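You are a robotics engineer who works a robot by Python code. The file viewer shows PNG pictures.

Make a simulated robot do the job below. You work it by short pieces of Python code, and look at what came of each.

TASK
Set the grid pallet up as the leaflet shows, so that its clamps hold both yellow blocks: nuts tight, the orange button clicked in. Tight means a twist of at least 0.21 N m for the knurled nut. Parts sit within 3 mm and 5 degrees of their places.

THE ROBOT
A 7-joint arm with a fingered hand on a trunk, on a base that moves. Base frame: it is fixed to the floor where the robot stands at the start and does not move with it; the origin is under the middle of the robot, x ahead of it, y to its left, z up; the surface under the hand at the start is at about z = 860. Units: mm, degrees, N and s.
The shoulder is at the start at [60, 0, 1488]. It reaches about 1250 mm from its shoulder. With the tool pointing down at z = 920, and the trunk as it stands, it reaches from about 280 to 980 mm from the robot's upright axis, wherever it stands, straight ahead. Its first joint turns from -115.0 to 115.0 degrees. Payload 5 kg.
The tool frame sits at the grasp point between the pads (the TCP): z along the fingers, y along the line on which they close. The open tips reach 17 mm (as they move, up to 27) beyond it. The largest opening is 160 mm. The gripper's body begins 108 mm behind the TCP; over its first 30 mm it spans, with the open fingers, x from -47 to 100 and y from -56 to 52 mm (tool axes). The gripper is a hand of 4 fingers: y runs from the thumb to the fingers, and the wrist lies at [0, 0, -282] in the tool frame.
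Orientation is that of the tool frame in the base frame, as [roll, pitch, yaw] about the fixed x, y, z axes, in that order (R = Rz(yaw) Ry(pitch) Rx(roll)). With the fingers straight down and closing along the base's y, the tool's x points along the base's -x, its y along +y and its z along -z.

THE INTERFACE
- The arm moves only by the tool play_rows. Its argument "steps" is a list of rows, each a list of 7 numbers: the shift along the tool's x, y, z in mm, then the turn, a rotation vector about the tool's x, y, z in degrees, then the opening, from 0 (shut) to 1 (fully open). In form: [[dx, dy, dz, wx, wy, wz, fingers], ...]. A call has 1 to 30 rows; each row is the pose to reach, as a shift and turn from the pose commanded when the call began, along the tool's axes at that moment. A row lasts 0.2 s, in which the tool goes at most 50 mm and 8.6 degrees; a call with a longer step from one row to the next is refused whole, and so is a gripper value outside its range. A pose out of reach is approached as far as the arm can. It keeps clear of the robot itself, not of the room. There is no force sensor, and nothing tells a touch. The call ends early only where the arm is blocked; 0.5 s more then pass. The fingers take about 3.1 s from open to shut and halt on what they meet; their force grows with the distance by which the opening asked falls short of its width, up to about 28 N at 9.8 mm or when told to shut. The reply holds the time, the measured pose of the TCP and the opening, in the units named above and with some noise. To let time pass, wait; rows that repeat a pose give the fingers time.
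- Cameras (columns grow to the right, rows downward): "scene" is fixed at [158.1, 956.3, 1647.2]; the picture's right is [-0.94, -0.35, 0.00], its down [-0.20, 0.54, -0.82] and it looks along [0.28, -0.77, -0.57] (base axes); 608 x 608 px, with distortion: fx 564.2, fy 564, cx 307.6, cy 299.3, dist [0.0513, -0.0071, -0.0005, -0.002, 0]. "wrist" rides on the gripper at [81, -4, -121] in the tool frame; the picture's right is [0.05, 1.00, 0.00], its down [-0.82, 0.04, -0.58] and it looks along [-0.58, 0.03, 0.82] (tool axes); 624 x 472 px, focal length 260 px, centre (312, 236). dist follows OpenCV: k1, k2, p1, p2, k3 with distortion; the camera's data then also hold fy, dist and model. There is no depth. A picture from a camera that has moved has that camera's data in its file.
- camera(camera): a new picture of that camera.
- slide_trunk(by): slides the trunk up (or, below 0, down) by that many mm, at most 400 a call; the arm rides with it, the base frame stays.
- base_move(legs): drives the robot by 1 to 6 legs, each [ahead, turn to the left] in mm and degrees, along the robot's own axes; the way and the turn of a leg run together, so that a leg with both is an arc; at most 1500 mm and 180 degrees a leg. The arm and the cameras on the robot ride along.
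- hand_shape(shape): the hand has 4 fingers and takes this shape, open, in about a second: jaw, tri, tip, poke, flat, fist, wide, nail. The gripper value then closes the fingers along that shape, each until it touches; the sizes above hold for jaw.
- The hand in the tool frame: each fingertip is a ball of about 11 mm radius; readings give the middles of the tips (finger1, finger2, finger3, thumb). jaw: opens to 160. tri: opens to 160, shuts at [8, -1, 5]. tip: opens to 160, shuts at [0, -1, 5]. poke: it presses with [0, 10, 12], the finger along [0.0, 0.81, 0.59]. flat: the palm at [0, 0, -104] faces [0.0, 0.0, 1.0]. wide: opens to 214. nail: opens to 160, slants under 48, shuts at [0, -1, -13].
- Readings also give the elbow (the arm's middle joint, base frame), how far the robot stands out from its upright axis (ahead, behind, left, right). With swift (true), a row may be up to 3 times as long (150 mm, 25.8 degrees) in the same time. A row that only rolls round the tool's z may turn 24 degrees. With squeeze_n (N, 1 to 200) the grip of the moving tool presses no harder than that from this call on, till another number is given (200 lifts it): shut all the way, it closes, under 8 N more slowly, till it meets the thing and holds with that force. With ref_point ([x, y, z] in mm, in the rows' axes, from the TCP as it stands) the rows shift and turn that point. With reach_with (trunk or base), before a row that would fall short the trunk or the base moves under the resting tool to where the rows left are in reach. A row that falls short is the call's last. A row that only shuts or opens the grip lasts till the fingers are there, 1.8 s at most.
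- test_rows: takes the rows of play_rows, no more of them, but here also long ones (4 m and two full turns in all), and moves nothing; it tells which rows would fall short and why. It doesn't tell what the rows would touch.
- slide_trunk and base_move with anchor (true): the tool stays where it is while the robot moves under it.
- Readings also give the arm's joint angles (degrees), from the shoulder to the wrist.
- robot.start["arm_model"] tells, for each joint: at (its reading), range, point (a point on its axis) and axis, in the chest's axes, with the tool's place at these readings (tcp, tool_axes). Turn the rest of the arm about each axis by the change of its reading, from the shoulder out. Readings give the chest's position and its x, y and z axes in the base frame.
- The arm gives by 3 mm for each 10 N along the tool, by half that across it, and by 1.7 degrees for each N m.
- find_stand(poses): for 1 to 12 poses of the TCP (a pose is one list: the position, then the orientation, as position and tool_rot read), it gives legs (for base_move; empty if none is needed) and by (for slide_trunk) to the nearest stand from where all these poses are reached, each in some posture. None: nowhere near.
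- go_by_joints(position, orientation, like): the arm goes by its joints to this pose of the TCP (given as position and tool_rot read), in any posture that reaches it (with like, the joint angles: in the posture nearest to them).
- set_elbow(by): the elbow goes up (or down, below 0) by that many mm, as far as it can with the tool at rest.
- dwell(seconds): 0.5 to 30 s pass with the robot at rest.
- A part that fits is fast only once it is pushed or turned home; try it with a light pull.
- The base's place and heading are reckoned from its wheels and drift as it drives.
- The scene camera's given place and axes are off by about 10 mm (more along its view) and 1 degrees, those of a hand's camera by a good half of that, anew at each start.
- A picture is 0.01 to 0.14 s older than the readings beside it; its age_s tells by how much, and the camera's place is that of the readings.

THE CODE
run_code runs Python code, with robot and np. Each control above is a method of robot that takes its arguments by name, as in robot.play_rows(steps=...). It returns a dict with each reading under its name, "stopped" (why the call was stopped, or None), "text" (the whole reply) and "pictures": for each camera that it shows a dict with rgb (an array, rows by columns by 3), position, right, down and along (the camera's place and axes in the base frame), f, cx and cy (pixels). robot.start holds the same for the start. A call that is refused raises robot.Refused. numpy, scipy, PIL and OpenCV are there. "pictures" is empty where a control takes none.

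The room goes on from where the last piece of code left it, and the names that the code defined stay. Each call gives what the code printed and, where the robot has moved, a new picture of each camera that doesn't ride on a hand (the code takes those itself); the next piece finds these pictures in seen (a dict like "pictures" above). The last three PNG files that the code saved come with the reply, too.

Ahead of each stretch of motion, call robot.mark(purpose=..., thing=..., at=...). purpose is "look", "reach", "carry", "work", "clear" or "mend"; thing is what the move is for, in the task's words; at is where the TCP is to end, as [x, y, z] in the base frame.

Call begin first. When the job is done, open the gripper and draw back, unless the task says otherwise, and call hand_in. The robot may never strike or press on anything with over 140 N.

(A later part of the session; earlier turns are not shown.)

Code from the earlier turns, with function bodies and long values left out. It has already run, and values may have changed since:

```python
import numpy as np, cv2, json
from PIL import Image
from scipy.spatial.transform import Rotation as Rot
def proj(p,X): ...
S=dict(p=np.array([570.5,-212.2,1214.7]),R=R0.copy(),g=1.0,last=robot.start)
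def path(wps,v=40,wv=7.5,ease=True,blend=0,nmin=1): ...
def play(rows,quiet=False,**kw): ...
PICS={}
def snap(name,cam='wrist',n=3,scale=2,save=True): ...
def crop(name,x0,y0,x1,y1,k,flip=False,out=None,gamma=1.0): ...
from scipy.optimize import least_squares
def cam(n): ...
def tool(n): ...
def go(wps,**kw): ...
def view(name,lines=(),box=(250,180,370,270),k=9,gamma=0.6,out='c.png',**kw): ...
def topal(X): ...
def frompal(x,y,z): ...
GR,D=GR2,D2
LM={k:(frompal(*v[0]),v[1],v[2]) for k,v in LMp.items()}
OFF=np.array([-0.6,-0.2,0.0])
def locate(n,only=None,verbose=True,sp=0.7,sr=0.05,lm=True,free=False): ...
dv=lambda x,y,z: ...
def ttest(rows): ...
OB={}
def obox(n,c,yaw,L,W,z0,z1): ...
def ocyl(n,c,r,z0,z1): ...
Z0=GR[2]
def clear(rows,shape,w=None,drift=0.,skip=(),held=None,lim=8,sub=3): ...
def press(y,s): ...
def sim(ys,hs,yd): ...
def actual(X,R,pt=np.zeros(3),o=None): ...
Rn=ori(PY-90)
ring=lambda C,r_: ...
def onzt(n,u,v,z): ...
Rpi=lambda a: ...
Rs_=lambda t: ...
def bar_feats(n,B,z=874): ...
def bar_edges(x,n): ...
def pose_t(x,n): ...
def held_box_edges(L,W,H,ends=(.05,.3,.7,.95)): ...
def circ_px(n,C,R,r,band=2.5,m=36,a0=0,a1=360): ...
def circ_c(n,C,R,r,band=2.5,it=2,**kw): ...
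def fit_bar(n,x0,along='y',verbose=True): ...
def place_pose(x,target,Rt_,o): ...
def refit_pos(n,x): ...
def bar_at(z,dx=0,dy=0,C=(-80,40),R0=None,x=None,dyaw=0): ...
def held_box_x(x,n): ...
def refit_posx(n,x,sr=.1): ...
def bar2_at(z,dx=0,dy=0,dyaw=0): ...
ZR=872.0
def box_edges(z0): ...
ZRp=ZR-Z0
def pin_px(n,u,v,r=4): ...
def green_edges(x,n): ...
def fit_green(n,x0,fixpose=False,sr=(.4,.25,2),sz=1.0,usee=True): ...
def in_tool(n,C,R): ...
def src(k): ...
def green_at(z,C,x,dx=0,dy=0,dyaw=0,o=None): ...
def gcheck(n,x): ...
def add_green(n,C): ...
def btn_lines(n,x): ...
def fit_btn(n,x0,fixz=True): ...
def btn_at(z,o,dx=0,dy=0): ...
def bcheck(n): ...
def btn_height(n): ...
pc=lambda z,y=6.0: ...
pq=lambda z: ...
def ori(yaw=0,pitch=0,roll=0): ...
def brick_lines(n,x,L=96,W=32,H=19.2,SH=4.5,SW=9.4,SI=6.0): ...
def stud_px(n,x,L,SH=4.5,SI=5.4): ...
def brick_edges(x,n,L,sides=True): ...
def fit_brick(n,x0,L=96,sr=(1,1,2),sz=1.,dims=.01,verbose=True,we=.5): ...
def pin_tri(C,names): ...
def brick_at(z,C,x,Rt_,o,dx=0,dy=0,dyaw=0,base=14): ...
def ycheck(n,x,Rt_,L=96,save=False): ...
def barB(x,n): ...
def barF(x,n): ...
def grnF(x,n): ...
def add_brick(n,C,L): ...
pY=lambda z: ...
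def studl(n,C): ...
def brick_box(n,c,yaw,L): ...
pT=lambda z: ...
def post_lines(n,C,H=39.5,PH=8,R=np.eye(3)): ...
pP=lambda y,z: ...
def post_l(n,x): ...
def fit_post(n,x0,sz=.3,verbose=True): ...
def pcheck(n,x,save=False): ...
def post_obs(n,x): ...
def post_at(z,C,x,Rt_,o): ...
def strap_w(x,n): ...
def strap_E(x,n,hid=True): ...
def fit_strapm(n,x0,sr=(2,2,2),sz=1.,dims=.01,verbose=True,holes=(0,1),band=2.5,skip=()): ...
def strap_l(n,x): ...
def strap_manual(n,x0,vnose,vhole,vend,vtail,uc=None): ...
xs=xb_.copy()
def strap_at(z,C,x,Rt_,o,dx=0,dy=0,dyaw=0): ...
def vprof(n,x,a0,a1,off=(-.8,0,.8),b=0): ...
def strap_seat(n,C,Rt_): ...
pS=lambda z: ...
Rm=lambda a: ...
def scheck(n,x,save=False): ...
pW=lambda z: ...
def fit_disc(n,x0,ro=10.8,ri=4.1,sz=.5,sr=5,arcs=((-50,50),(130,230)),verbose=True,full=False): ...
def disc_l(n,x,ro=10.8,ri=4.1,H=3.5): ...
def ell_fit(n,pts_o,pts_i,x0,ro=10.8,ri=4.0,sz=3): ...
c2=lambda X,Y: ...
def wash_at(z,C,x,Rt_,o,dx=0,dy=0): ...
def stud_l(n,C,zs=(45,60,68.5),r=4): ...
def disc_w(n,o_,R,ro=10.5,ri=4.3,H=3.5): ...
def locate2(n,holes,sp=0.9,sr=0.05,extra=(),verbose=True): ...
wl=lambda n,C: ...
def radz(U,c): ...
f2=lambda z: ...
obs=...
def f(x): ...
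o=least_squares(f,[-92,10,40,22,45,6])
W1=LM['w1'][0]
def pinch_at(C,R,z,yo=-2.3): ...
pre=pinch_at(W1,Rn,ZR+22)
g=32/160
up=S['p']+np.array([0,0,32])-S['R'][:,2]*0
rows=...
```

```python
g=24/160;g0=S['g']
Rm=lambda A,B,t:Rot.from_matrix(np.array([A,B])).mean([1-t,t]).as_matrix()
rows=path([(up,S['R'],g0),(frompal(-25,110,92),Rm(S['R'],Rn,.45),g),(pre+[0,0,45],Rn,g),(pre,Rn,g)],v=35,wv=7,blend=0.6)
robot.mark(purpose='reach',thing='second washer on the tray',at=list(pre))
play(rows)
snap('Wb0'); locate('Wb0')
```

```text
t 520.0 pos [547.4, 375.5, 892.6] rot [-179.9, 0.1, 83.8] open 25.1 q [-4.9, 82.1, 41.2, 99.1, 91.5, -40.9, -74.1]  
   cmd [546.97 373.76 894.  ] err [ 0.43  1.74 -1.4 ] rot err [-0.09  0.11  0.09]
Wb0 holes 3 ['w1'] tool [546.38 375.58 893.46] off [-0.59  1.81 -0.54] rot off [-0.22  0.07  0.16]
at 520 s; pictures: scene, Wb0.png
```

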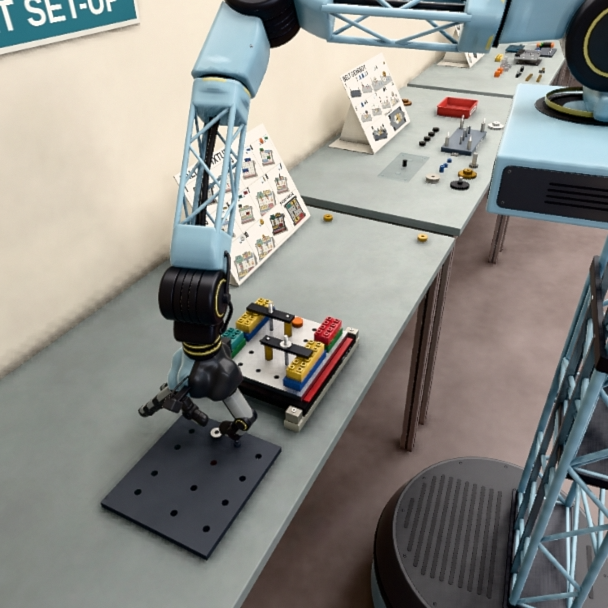

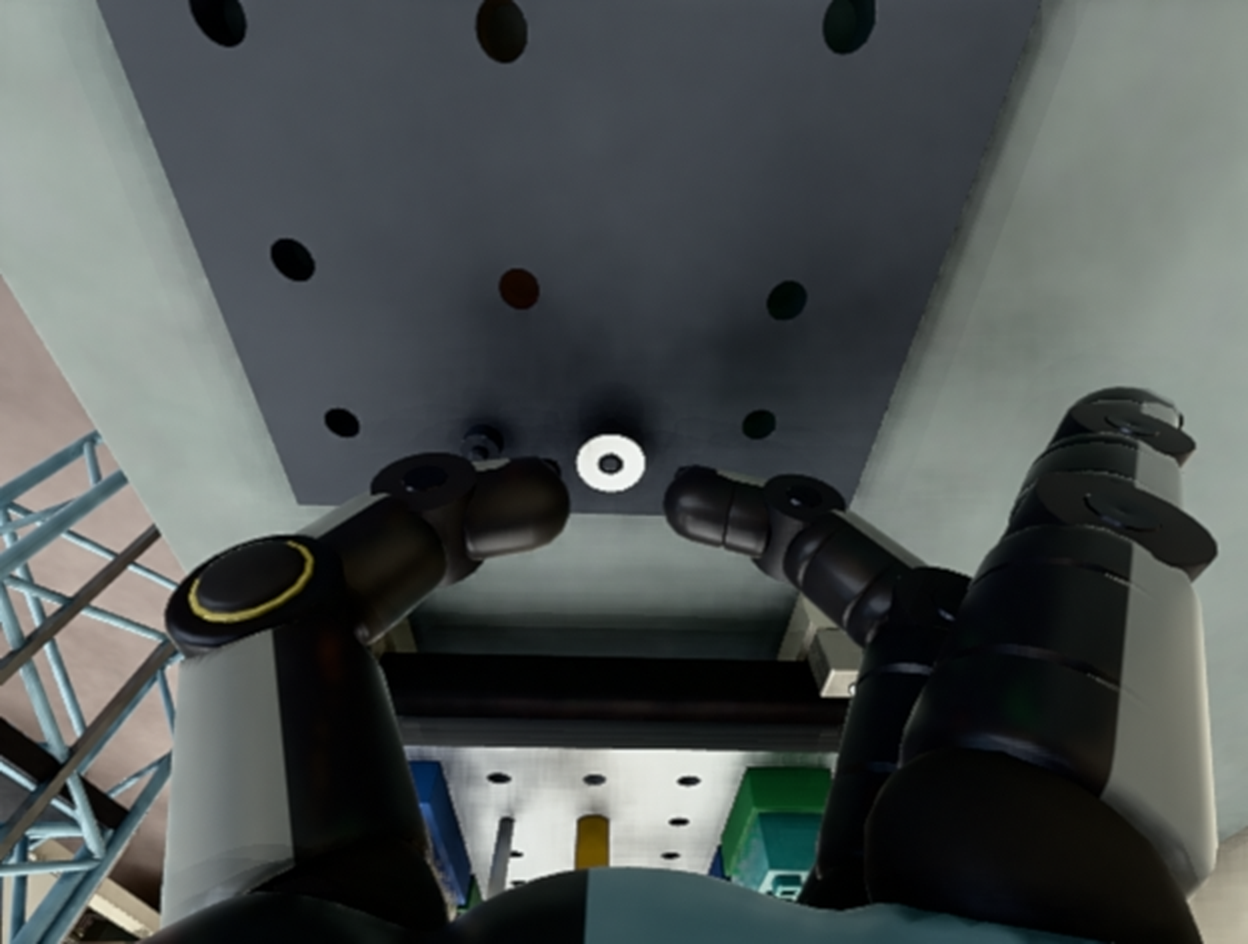

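```python
n='Wb0'
x0=in_tool(n,W1,Rn);print(x0)
xb=fit_disc(n,x0,ro=10.85,ri=0,sz=.5,sr=.1,arcs=((0,180),(180,360)))
print(xb)
o=tool(n)[0]-S['p']
tgt=np.array([W1[0],W1[1],ZR+7.0])-Rn@np.array([0,-2.3,0])
cmd=tgt-(o*.5+OFF*.5)
print(cmd-S['p'])
robot.mark(purpose='reach',thing='second washer on the tray',at=list(cmd))
go([(cmd+[0,0,5],Rn,g),(cmd,Rn,g)],v=7)
snap('Wb1',save=False); locate('Wb1')
xb1=fit_disc('Wb1',in_tool('Wb1',W1,Rn),ro=10.85,ri=0,sz=.5,sr=.1,arcs=((0,180),(180,360)))
view('Wb1',lines=disc_l('Wb1',xb1,ro=10.85),box=(240,200,370,280),k=9,out='a.png')
```

```text
[-1.95 -2.09 10.97 -0.04  0.22  0.16]
Wb0 [-2.05 -2.19 10.94 -0.02  0.2  -0.01  0.  ] 40 0 rms 0.07
[-2.05 -2.19 10.94 -0.02  0.2   0.  ]
[ -0.01  -1.01 -14.73]
t 521.1 pos [546.4, 373.3, 878.3] rot [180.0, 0.2, 83.8] open 25.1 q [-5.2, 83.4, 40.4, 98.1, 90.6, -40.3, -73.9]  
   cmd [546.97 372.75 879.27] err [-0.57  0.55 -0.97] rot err [-0.2   0.02  0.09]
Wb1 holes 4 ['w1'] tool [546.76 372.68 878.19] off [-0.21 -0.07 -1.08] rot off [-0.34  0.06  0.13]
Wb1 [ 0.86 -2.89 -4.36 -0.    0.26 -0.01  0.  ] 40 0 rms 0.09
at 521 s; pictures: scene, a.png
```

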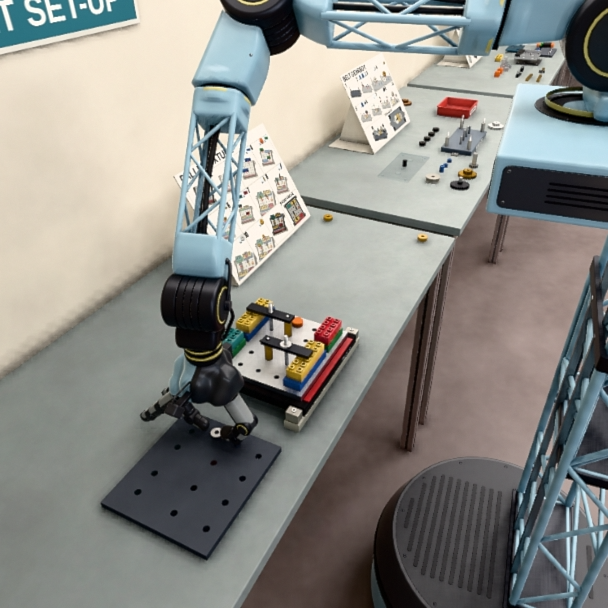

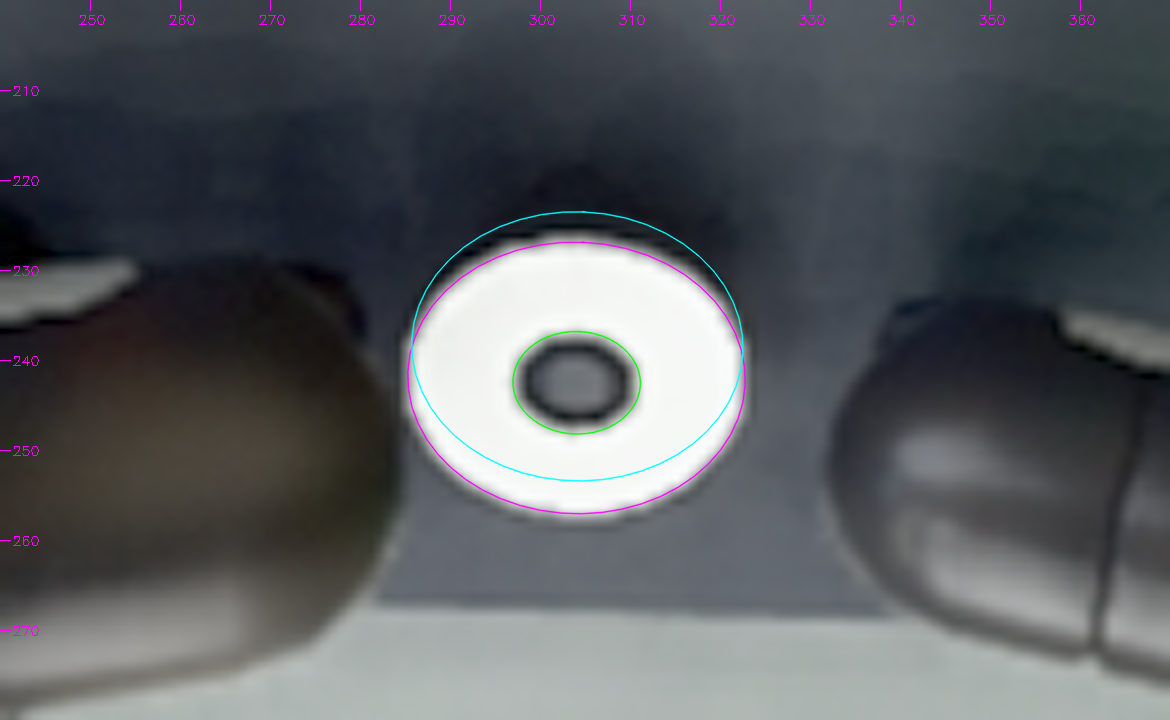

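```python
p1=S['p']+Rn@np.array([0.7,-1.0,-0.8])
play([(p1,Rn,g),(p1,Rn,0)],squeeze_n=6)
robot.mark(purpose='carry',thing='second washer to the back stud',at=list(frompal(40,-40,75)))
go([(p1+[0,0,8],Rn,0),(p1+[0,0,24],Rn,0)],v=8,ease=False)
print(S['last']['fingertips'])
snap('Wb2',save=False); locate('Wb2',lm=False)
xb2=fit_disc('Wb2',[0,-2,-3,0,0,0],ro=10.85,ri=4.1,sz=.7)
view('Wb2',lines=disc_l('Wb2',xb2,ro=10.85),box=(260,205,350,275),k=12,out='a.png')
view('Wb2',lines=[],box=(260,205,350,275),k=12,out='b.png')
```

```text
t 522.8 pos [546.3, 373.2, 879.5] rot [180.0, 0.1, 83.8] open 11.5 q [-5.3, 83.3, 40.5, 98.3, 90.6, -40.3, -73.7]  
   cmd [546.05 373.56 880.07] err [ 0.25 -0.36 -0.57] rot err [-0.1   0.01  0.09]
t 523.8 pos [546.1, 373.8, 904.6] rot [179.9, 0.2, 83.9] open 11.5 q [-4.6, 81.1, 41.5, 100.1, 91.9, -41.1, -74.0]  
   cmd [546.05 373.56 904.07] err [0.05 0.24 0.53] rot err [-0.21 -0.08  0.19]
[[29.5, 102.7, 2.1], [0.6, 14.9, -12.1], [-30.9, 107.4, -0.2], [0.6, -21.1, -13.8]]
Wb2 holes 4 [] tool [545.87 374.28 904.38] off [-0.18  0.73  0.3 ] rot off [-0.13  0.01  0.14]
Wb2 [-0.69 -2.74 -3.13 -0.88  0.22 -0.09 -0.12] 40 32 rms 0.12
at 524 s; pictures: scene, a.png, b.png
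```

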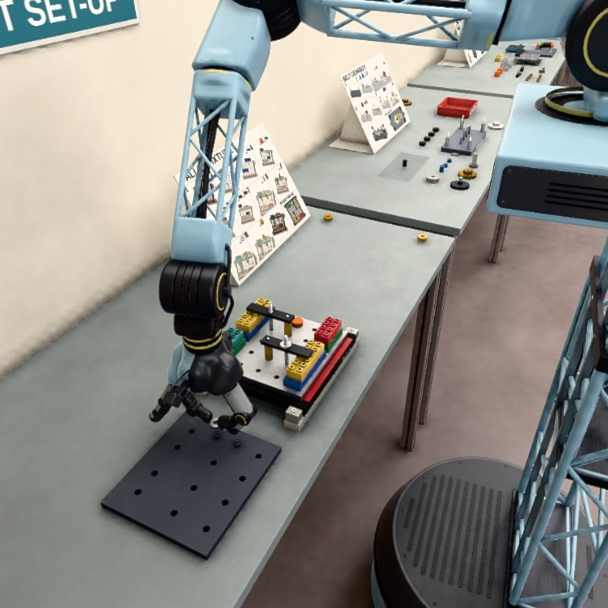

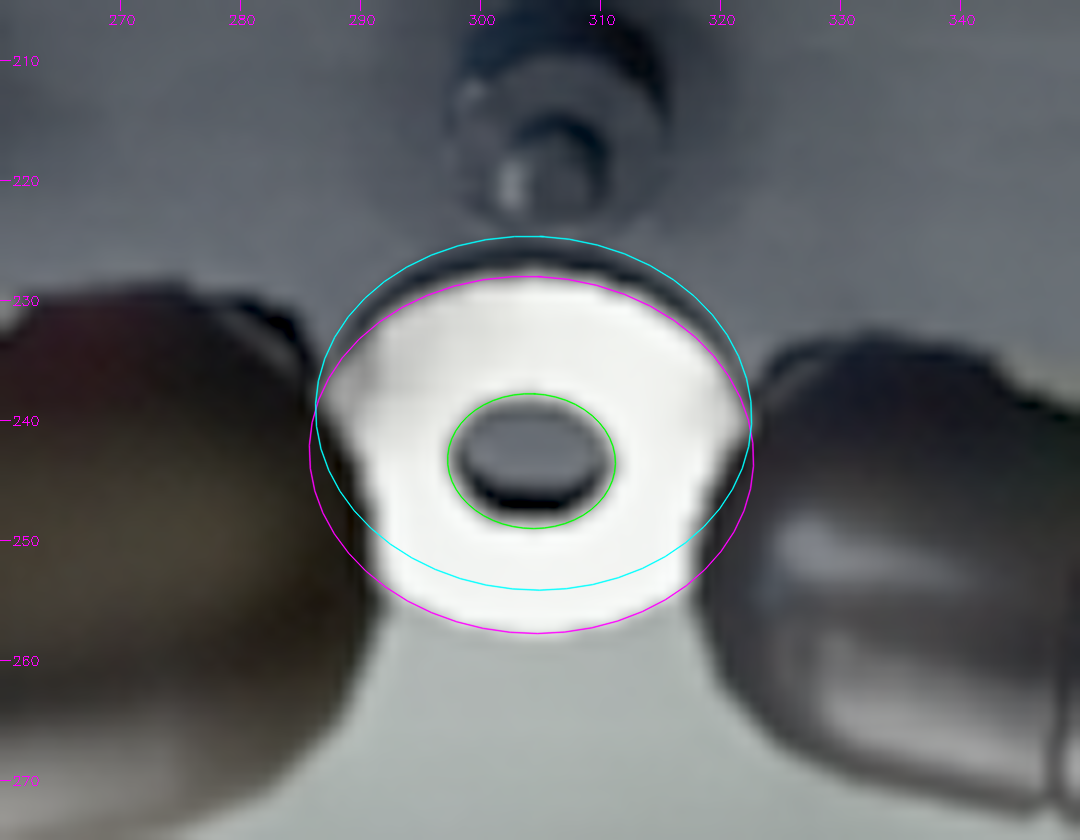

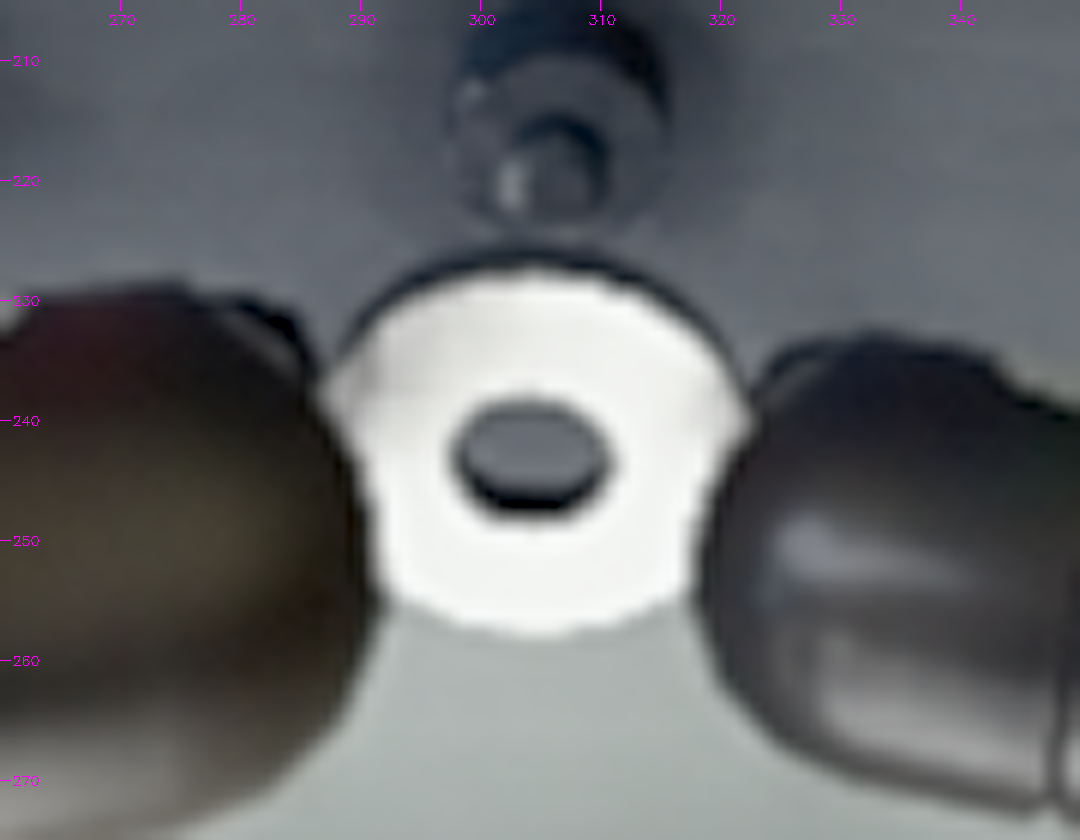

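```python
OB.pop('w1',None); LM.pop('w1',None)
xb=np.r_[xb2[:3],0,0,0]
pb,Rb=wash_at(79,(40,-40),xb,Rn,OFF)
t=np.linspace(0,6.28,12);heldw=np.c_[10.9*np.cos(t)+xb[0],10.9*np.sin(t)+xb[1],0*t+0.5]
rows=path([(frompal(8,185,60),Rn,0),(frompal(25,90,92),Rn,0),(pb+[0,0,12],Rn,0),(pb,Rn,0)],v=38,blend=0.6)
clear(rows,'nail',w=11.5,drift=1,held=heldw,lim=14);print(len(rows))
pe,_=wash_at(56,(40,-40),xb,Rn,OFF)
clear([(pb,Rn,0),(pe,Rn,0)],'nail',w=11.5,drift=1,lim=10)
robot.mark(purpose='carry',thing='second washer onto the back stud',at=list(pe))
play(rows,squeeze_n=6)
snap('Wb3'); locate('Wb3')
xb3=fit_disc('Wb3',xb2,ro=10.85,ri=4.1,sz=.3)
print(topal(pose_t(xb2,'Wb3')[0]),topal(pose_t(xb3,'Wb3')[0]))
view('Wb3',lines=disc_l('Wb3',xb3,ro=10.85)+stud_l('Wb3',(40,-40),zs=(47.3,68.5)),box=(260,195,350,275),k=12,out='a.png')
```

```text
clear: stud3-held 9.7@9, stud3-thnail 9.7@9, stud3-f2nail 11.7@9
10
clear: stud3-th0 -0.4@1, stud3-f20 5.0@1, strapB-f2nail 5.2@1, strapB-thnail 6.2@1
t 526.3 pos [558.1, 112.7, 988.4] rot [180.0, 0.2, 83.9] open 12.0 q [21.2, 67.0, 37.8, 120.2, 87.2, -34.5, -84.8]  
   cmd [556.73 111.89 989.58] err [ 1.37  0.81 -1.18] rot err [-0.2   0.02  0.19]
Wb3 holes 5 [] tool [558.19 111.56 988.44] off [ 1.45 -0.33 -1.14] rot off [-0.07  0.05  0.14]
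Wb3 [-0.7  -2.71 -3.22 -1.33  2.25  0.1  -0.03] 40 28 rms 0.25
[ 42.06 -39.91  77.86] [ 42.09 -39.92  77.95]
at 526 s; pictures: scene, Wb3.png, a.png
```

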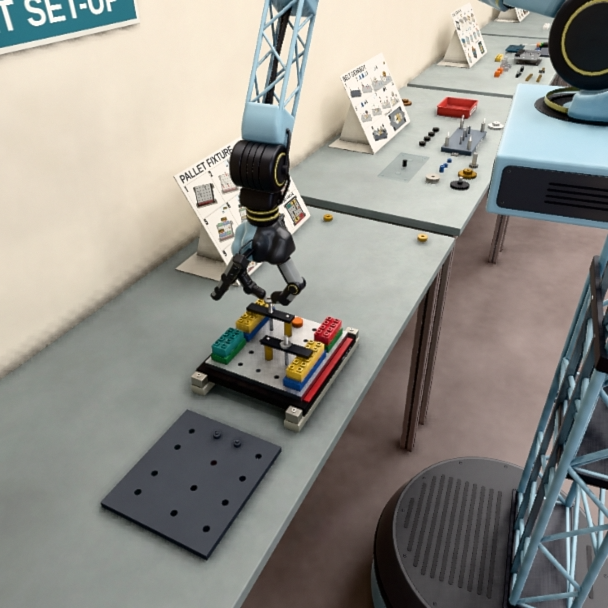

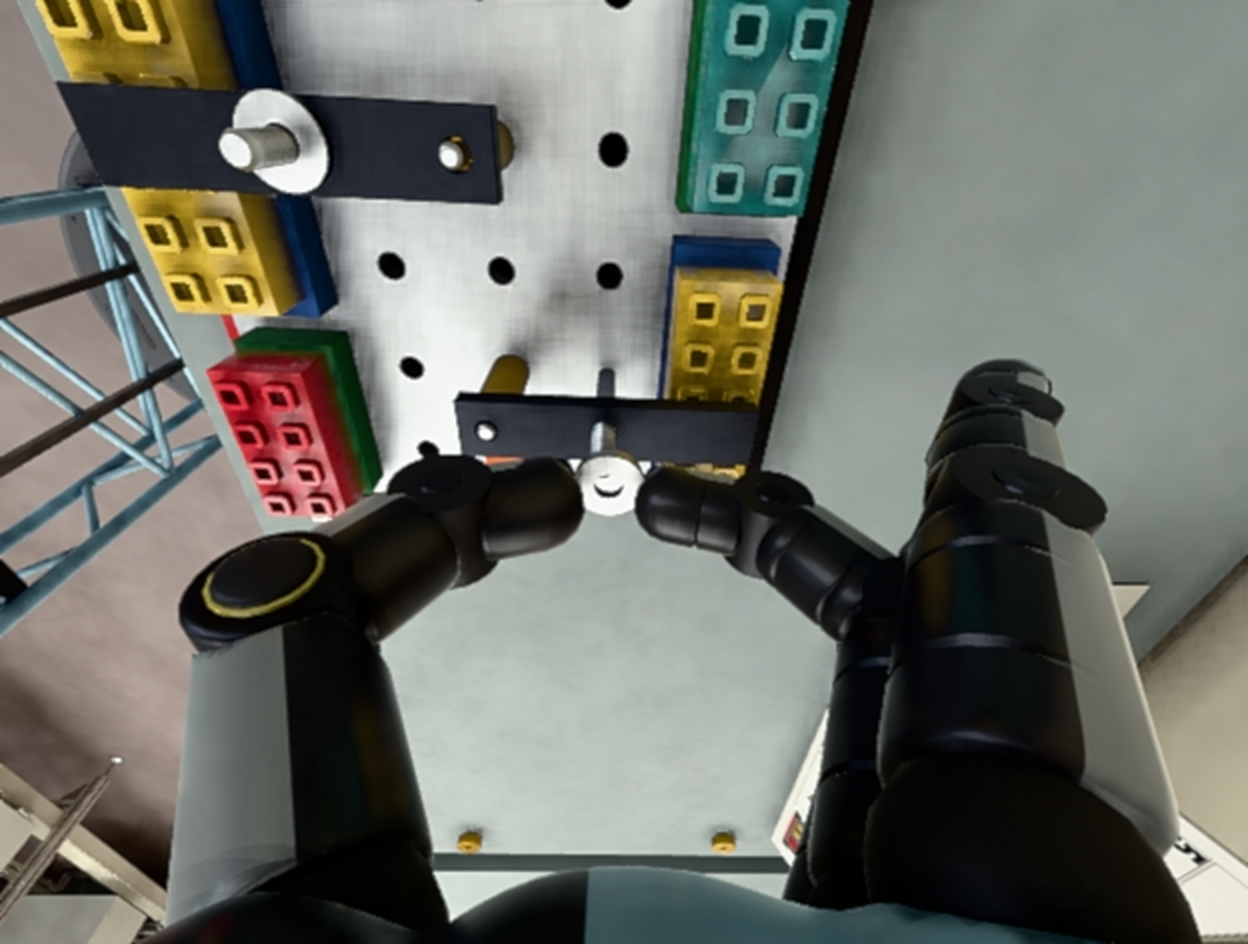

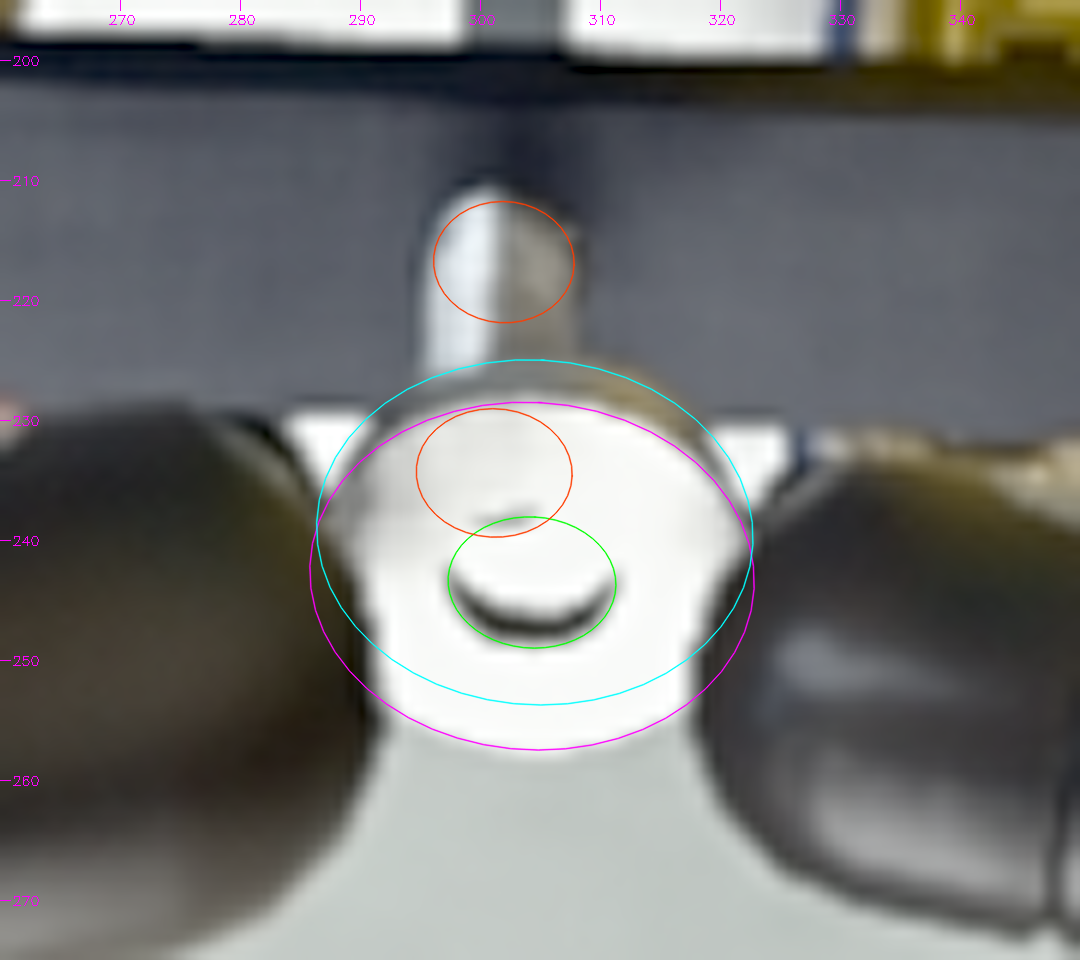

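```python
o=tool('Wb3')[0]-S['p']
p1,_=wash_at(73.6,(39.9,-40),xb,Rn,.35*o+.65*OFF)
go([(p1,Rn,0)],v=3,squeeze_n=6)
snap('Wb4',save=False); locate('Wb4')
print(topal(pose_t(xb2,'Wb4')[0]))
view('Wb4',lines=disc_l('Wb4',xb2,ro=10.85)+stud_l('Wb4',(40,-40),zs=(47.3,68.5)),box=(260,195,350,275),k=12,out='a.png')
```

```text
t 527.0 pos [558.0, 112.6, 985.4] rot [179.9, 0.2, 83.9] open 12.0 q [20.9, 67.3, 37.6, 120.0, 86.6, -34.4, -84.2]  
   cmd [555.92 111.95 984.58] err [2.08 0.65 0.82] rot err [-0.21 -0.08  0.19]
Wb4 holes 5 [] tool [557.58 112.01 984.43] off [ 1.66  0.07 -0.15] rot off [-0.19  0.1   0.16]
[ 41.4  -39.51  73.85]
at 527 s; pictures: scene, a.png
```

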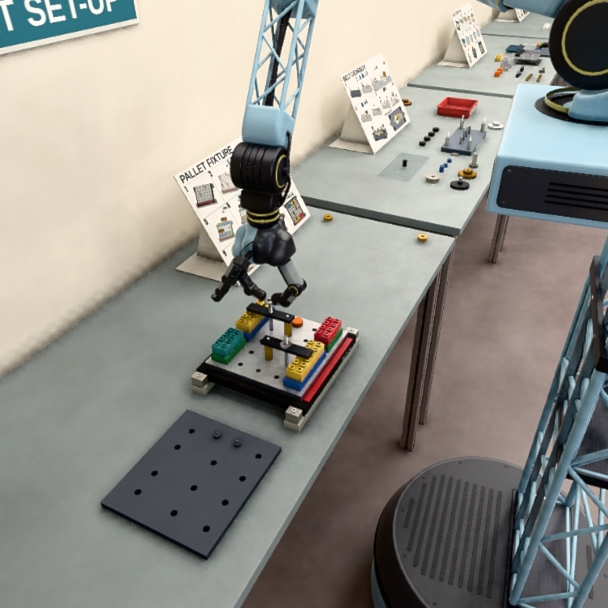

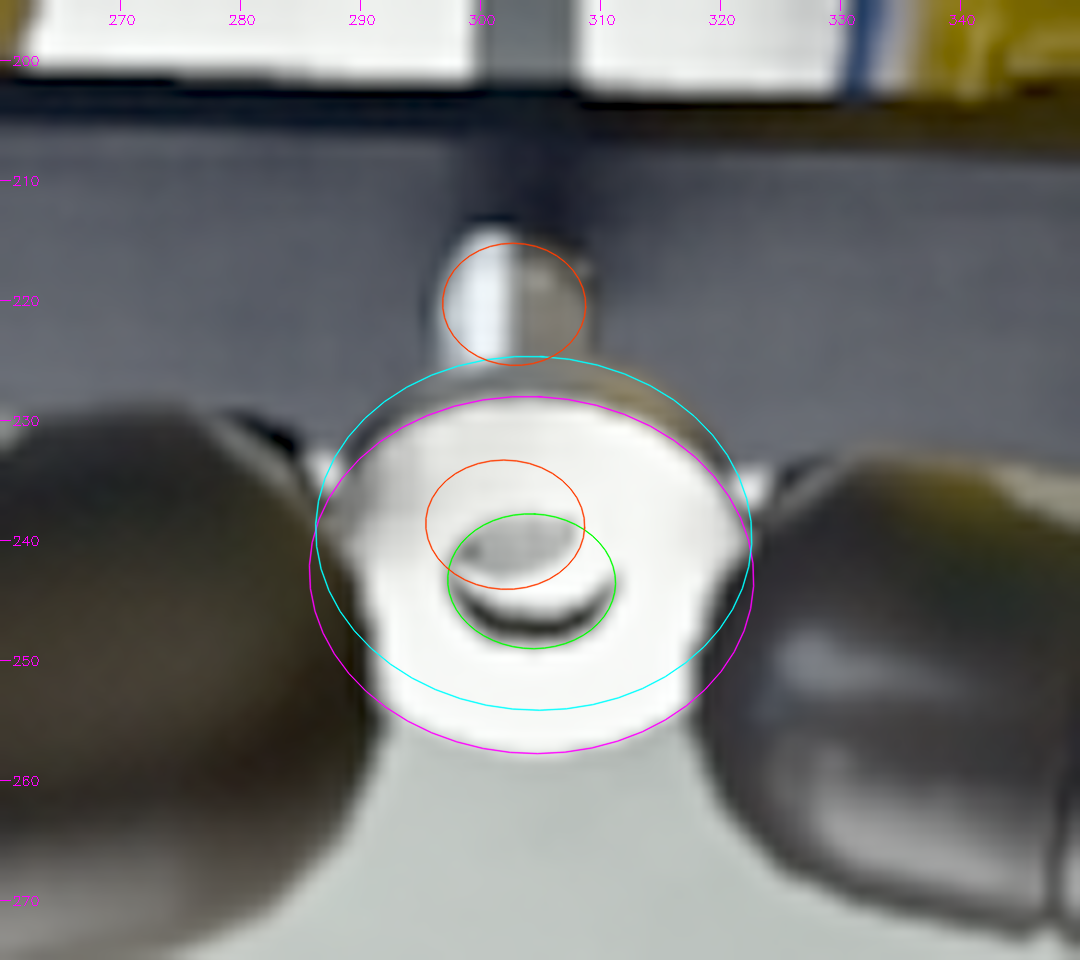

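```python
o=tool('Wb4')[0]-S['p']
p1,_=wash_at(73.0,(39.9,-40),xb,Rn,o*.9); p2,_=wash_at(69.8,(39.9,-40),xb,Rn,o*.9)
go([(p1,Rn,0),(p2,Rn,0)],v=2,squeeze_n=6)
snap('Wb5',save=False); locate('Wb5')
print(topal(pose_t(xb2,'Wb5')[0]))
view('Wb5',lines=disc_l('Wb5',xb2,ro=10.85)+stud_l('Wb5',(40,-40),zs=(47.3,68.5)),box=(260,195,350,275),k=12,out='a.png')
```

```text
t 528.0 pos [554.5, 111.4, 980.8] rot [179.8, 0.1, 83.8] open 11.9 q [20.8, 67.7, 37.2, 120.2, 85.6, -34.3, -83.2]  
   cmd [554.54 111.64 980.52] err [-0.04 -0.24  0.28] rot err [-0.12 -0.19  0.09]
Wb5 holes 5 [] tool [554.79 111.38 979.81] off [ 0.25 -0.25 -0.71] rot off [-0.17  0.06  0.1 ]
[ 38.7  -40.44  69.23]
at 528 s; pictures: scene, a.png
```

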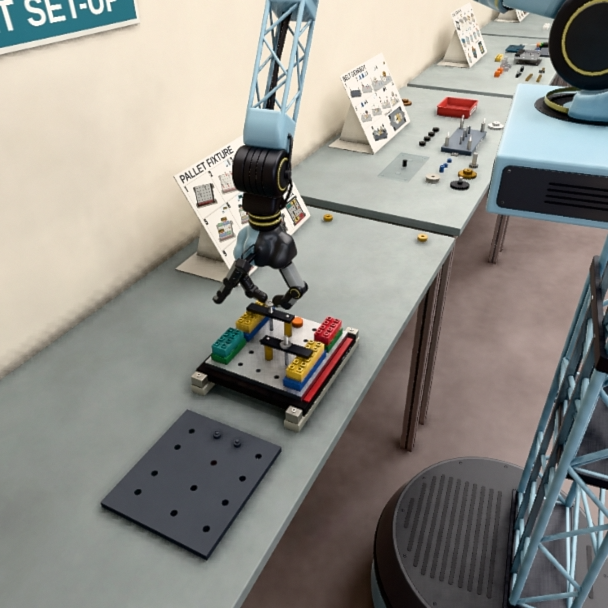

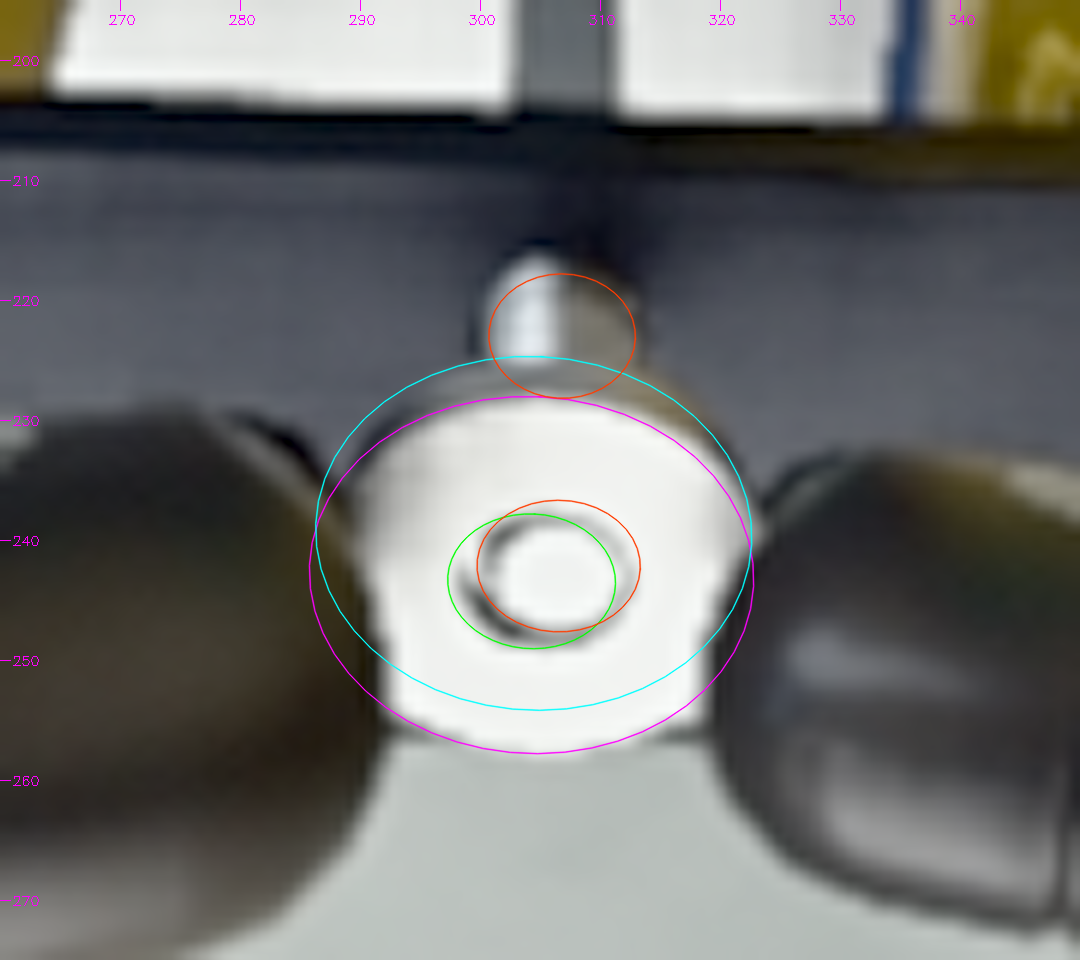

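```python
p1=S['p']+dv(0.9,0.3,-2); p2=S['p']+dv(0.9,0.3,-10.5)
print(p1-S['p'])
go([(p1,Rn,0),(p2,Rn,0)],v=3,squeeze_n=6)
robot.mark(purpose='clear',thing='washer on the back stud',at=list(p2))
play([(p2,Rn,26/160)])
snap('Wb6'); locate('Wb6')
view('Wb6',lines=disc_w('Wb6',frompal(40,-40,50.4),Rn,ro=11,H=3.2)+stud_l('Wb6',(40,-40),zs=(68.5,)),box=(260,195,350,275),k=12,out='a.png')
```

```text
[ 0.93  0.2  -2.  ]
t 529.3 pos [555.4, 110.8, 968.4] rot [179.8, 0.1, 83.8] open 11.6 q [20.4, 68.8, 36.5, 119.3, 84.5, -34.0, -82.6]  
   cmd [555.47 111.84 970.02] err [-0.07 -1.04 -1.62] rot err [-0.12 -0.19  0.09]
t 530.7 pos [555.2, 110.9, 968.6] rot [179.8, 0.1, 83.8] open 26.2 q [20.3, 68.8, 36.5, 119.4, 84.5, -34.0, -82.6]  
   cmd [555.47 111.84 970.02] err [-0.27 -0.94 -1.42] rot err [-0.12 -0.19  0.09]
Wb6 holes 5 [] tool [555.62 111.7  968.73] off [ 0.15 -0.13 -1.29] rot off [-0.17  0.08  0.13]
at 531 s; pictures: scene, Wb6.png, a.png
```

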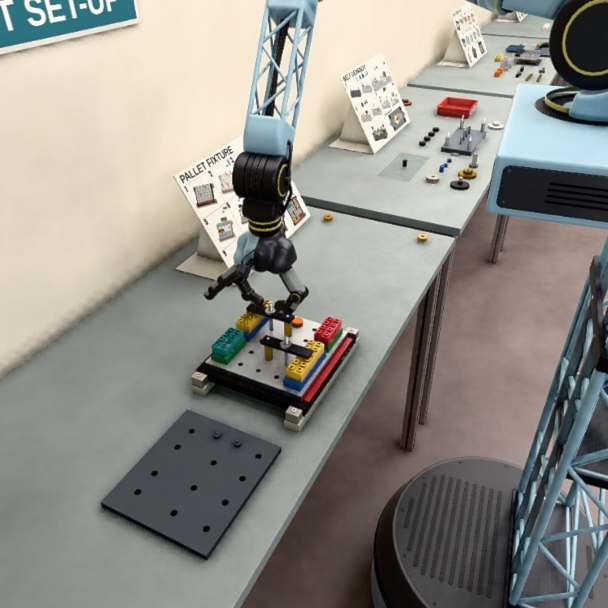

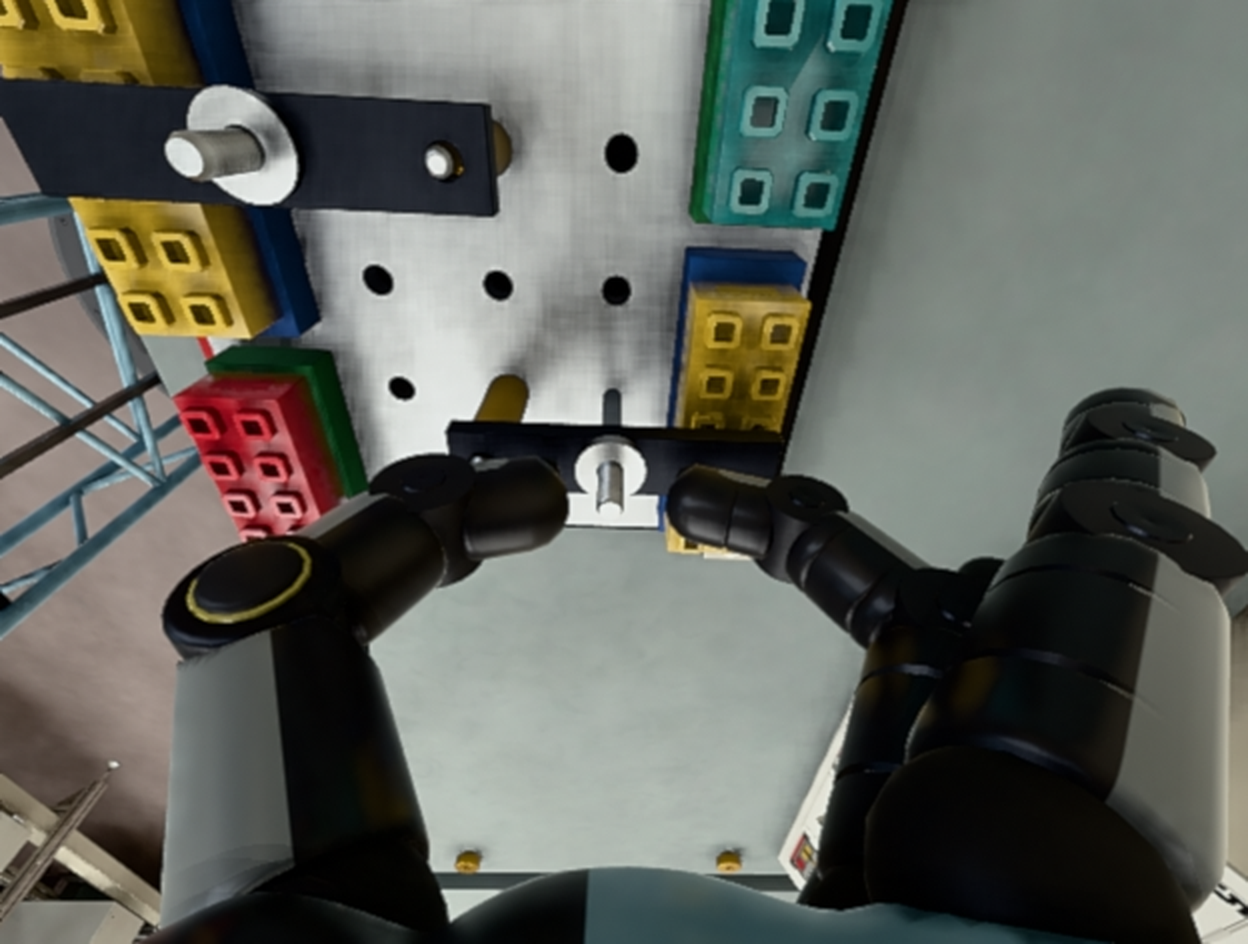

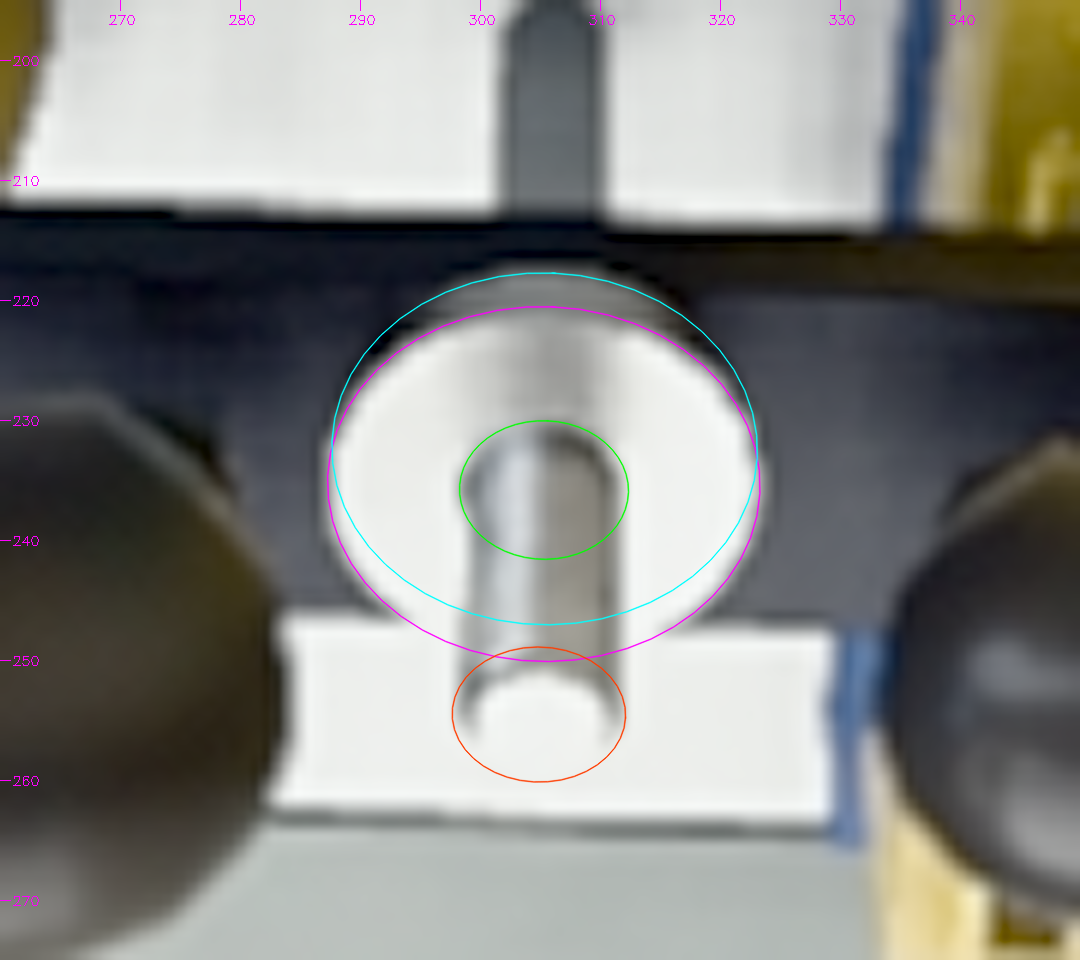

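```python
ocyl('washB',frompal(40,-40,0),11,Z0+47,Z0+50.5)
print(OB['nut0'],OB['nut1'],OB['leaflet'])
best=[]
for n in PICS:
    if 'dist' in PICS[n]: continue
    p=cam(n)
    for k in('nut0','nut1'):
        C=OB[k][1];dep=(C-p['position'])@p['along']
        if dep>30:
            uv=proj(p,C)[0]
            if 10<uv[0]<614 and 10<uv[1]<462:
                col=PICS[n]['avg'][int(uv[1])-2:int(uv[1])+3,int(uv[0])-2:int(uv[0])+3].mean((0,1))
                if col[0]>col[2]*1.5 and col[0]>80: best.append((round(float(np.linalg.norm(C-p['position']))),n,k,uv.round()))
best.sort(key=lambda t:t[0]);print(best[:14])
crop('Wb6',70,35,170,115,10,out='a.png')
```

```text
('c', array([ 347.  , -474.  ,  866.56]), 14, np.float64(6.4409788686801335)) ('c', array([ 638.  , -498.  ,  866.56]), 14, np.float64(6.4409788686801335)) ('b', array([ 812.28, -298.17,  981.27]), array([[ 0.82,  0.07,  0.57],
       [-0.06,  1.  , -0.04],
       [-0.57,  0.  ,  0.82]]), array([  3, 212, 150]))
[(183, 'V2', 'nut0', array([137., 198.])), (207, 'V1', 'nut0', array([167., 166.])), (292, 'Sb2', 'nut0', array([296., 391.])), (300, 'Sb1', 'nut0', array([298., 367.])), (302, 'Sb3', 'nut0', array([299., 371.])), (319, 'R2', 'nut0', array([ 16., 322.])), (322, 'R4', 'nut0', array([ 30., 310.])), (322, 'R4b', 'nut0', array([ 30., 310.])), (334, 'R3', 'nut1', array([334., 410.])), (339, 'R5', 'nut0', array([ 37., 362.])), (340, 'R2', 'nut1', array([332., 400.])), (344, 'R4', 'nut1', array([333., 389.])), (344, 'R4b', 'nut1', array([333., 389.])), (351, 'R6', 'nut0', array([ 65., 333.]))]
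at 531 s; pictures: a.png
```

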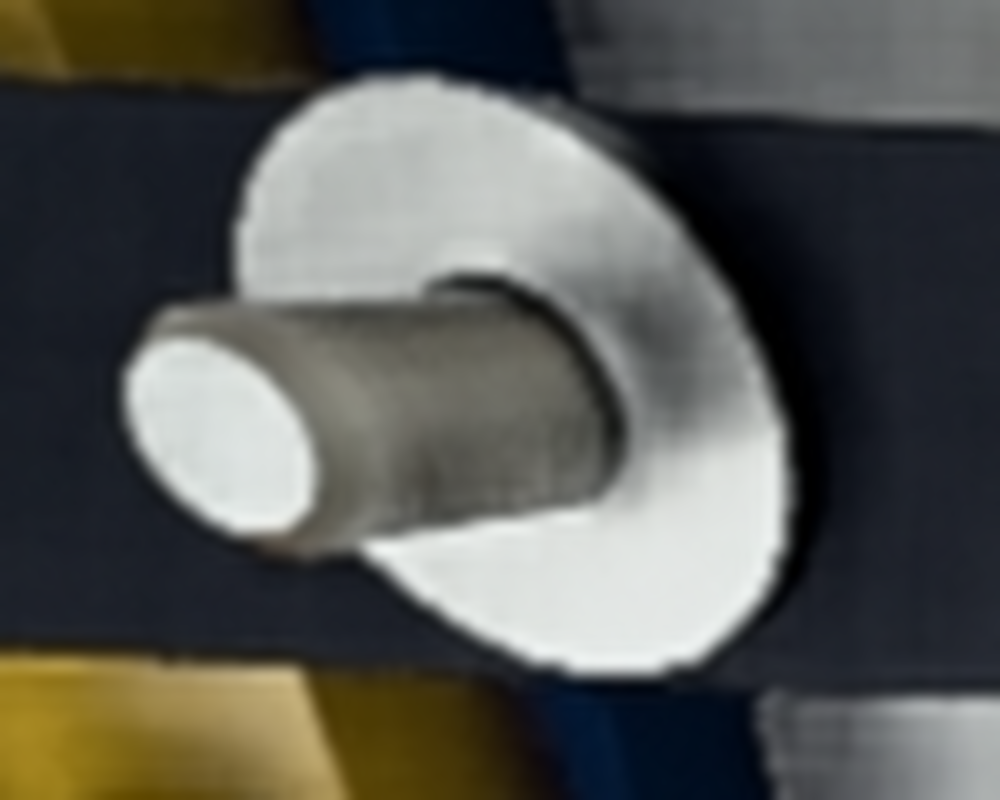

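```python
def tile(items,out,sz=40,k=11,gamma=0.9):
    ims=[]
    for n,C in items:
        uv=proj(cam(n),C)[0];u,v=int(uv[0]),int(uv[1]);a=np.pad(PICS[n]['avg'],((sz,sz),(sz,sz),(0,0)))[v+sz-sz//2:v+sz+sz//2,u+sz-sz//2:u+sz+sz//2]
        a=np.clip(cv2.resize(a,None,fx=k,fy=k,interpolation=cv2.INTER_LANCZOS4),0,255);a=np.ascontiguousarray((255*(a/255)**gamma).astype(np.uint8));cv2.putText(a,n,(5,20),0,.7,(255,0,255),2);ims.append(a)
    Image.fromarray(np.hstack(ims)).save(out)
tile([('V2',OB['nut0'][1]),('V1',OB['nut0'][1]),('Sb2',OB['nut0'][1])],'a.png',sz=70,k=8)
best=[]
c10=np.array([735,-440,905.])
for n in PICS:
    if 'dist' in PICS[n]: continue
    p=cam(n);dep=(c10-p['position'])@p['along']
    if dep>30:
        uv=proj(p,c10)[0]
        if 30<uv[0]<594 and 30<uv[1]<442:
            col=PICS[n]['avg'][int(uv[1])-10:int(uv[1])+10,int(uv[0])-10:int(uv[0])+10].mean()
            if col>90: best.append((round(float(np.linalg.norm(c10-p['position']))),n,uv.round()))
best.sort(key=lambda t:t[0]);print(best[:12])
import os;print(sorted(f for f in os.listdir('.') if f.endswith('.png') and f[0] in 'Ll'))
```

```text
[(239, 'W2', array([586., 322.])), (253, 'W1', array([551., 281.])), (399, 'R1', array([412., 325.])), (431, 'V1', array([390., 427.])), (551, 'w0', array([187., 212.]))]
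['L1.png', 'L1a.png', 'L1b.png', 'L2.png', 'L3.png']
at 531 s; pictures: a.png
```

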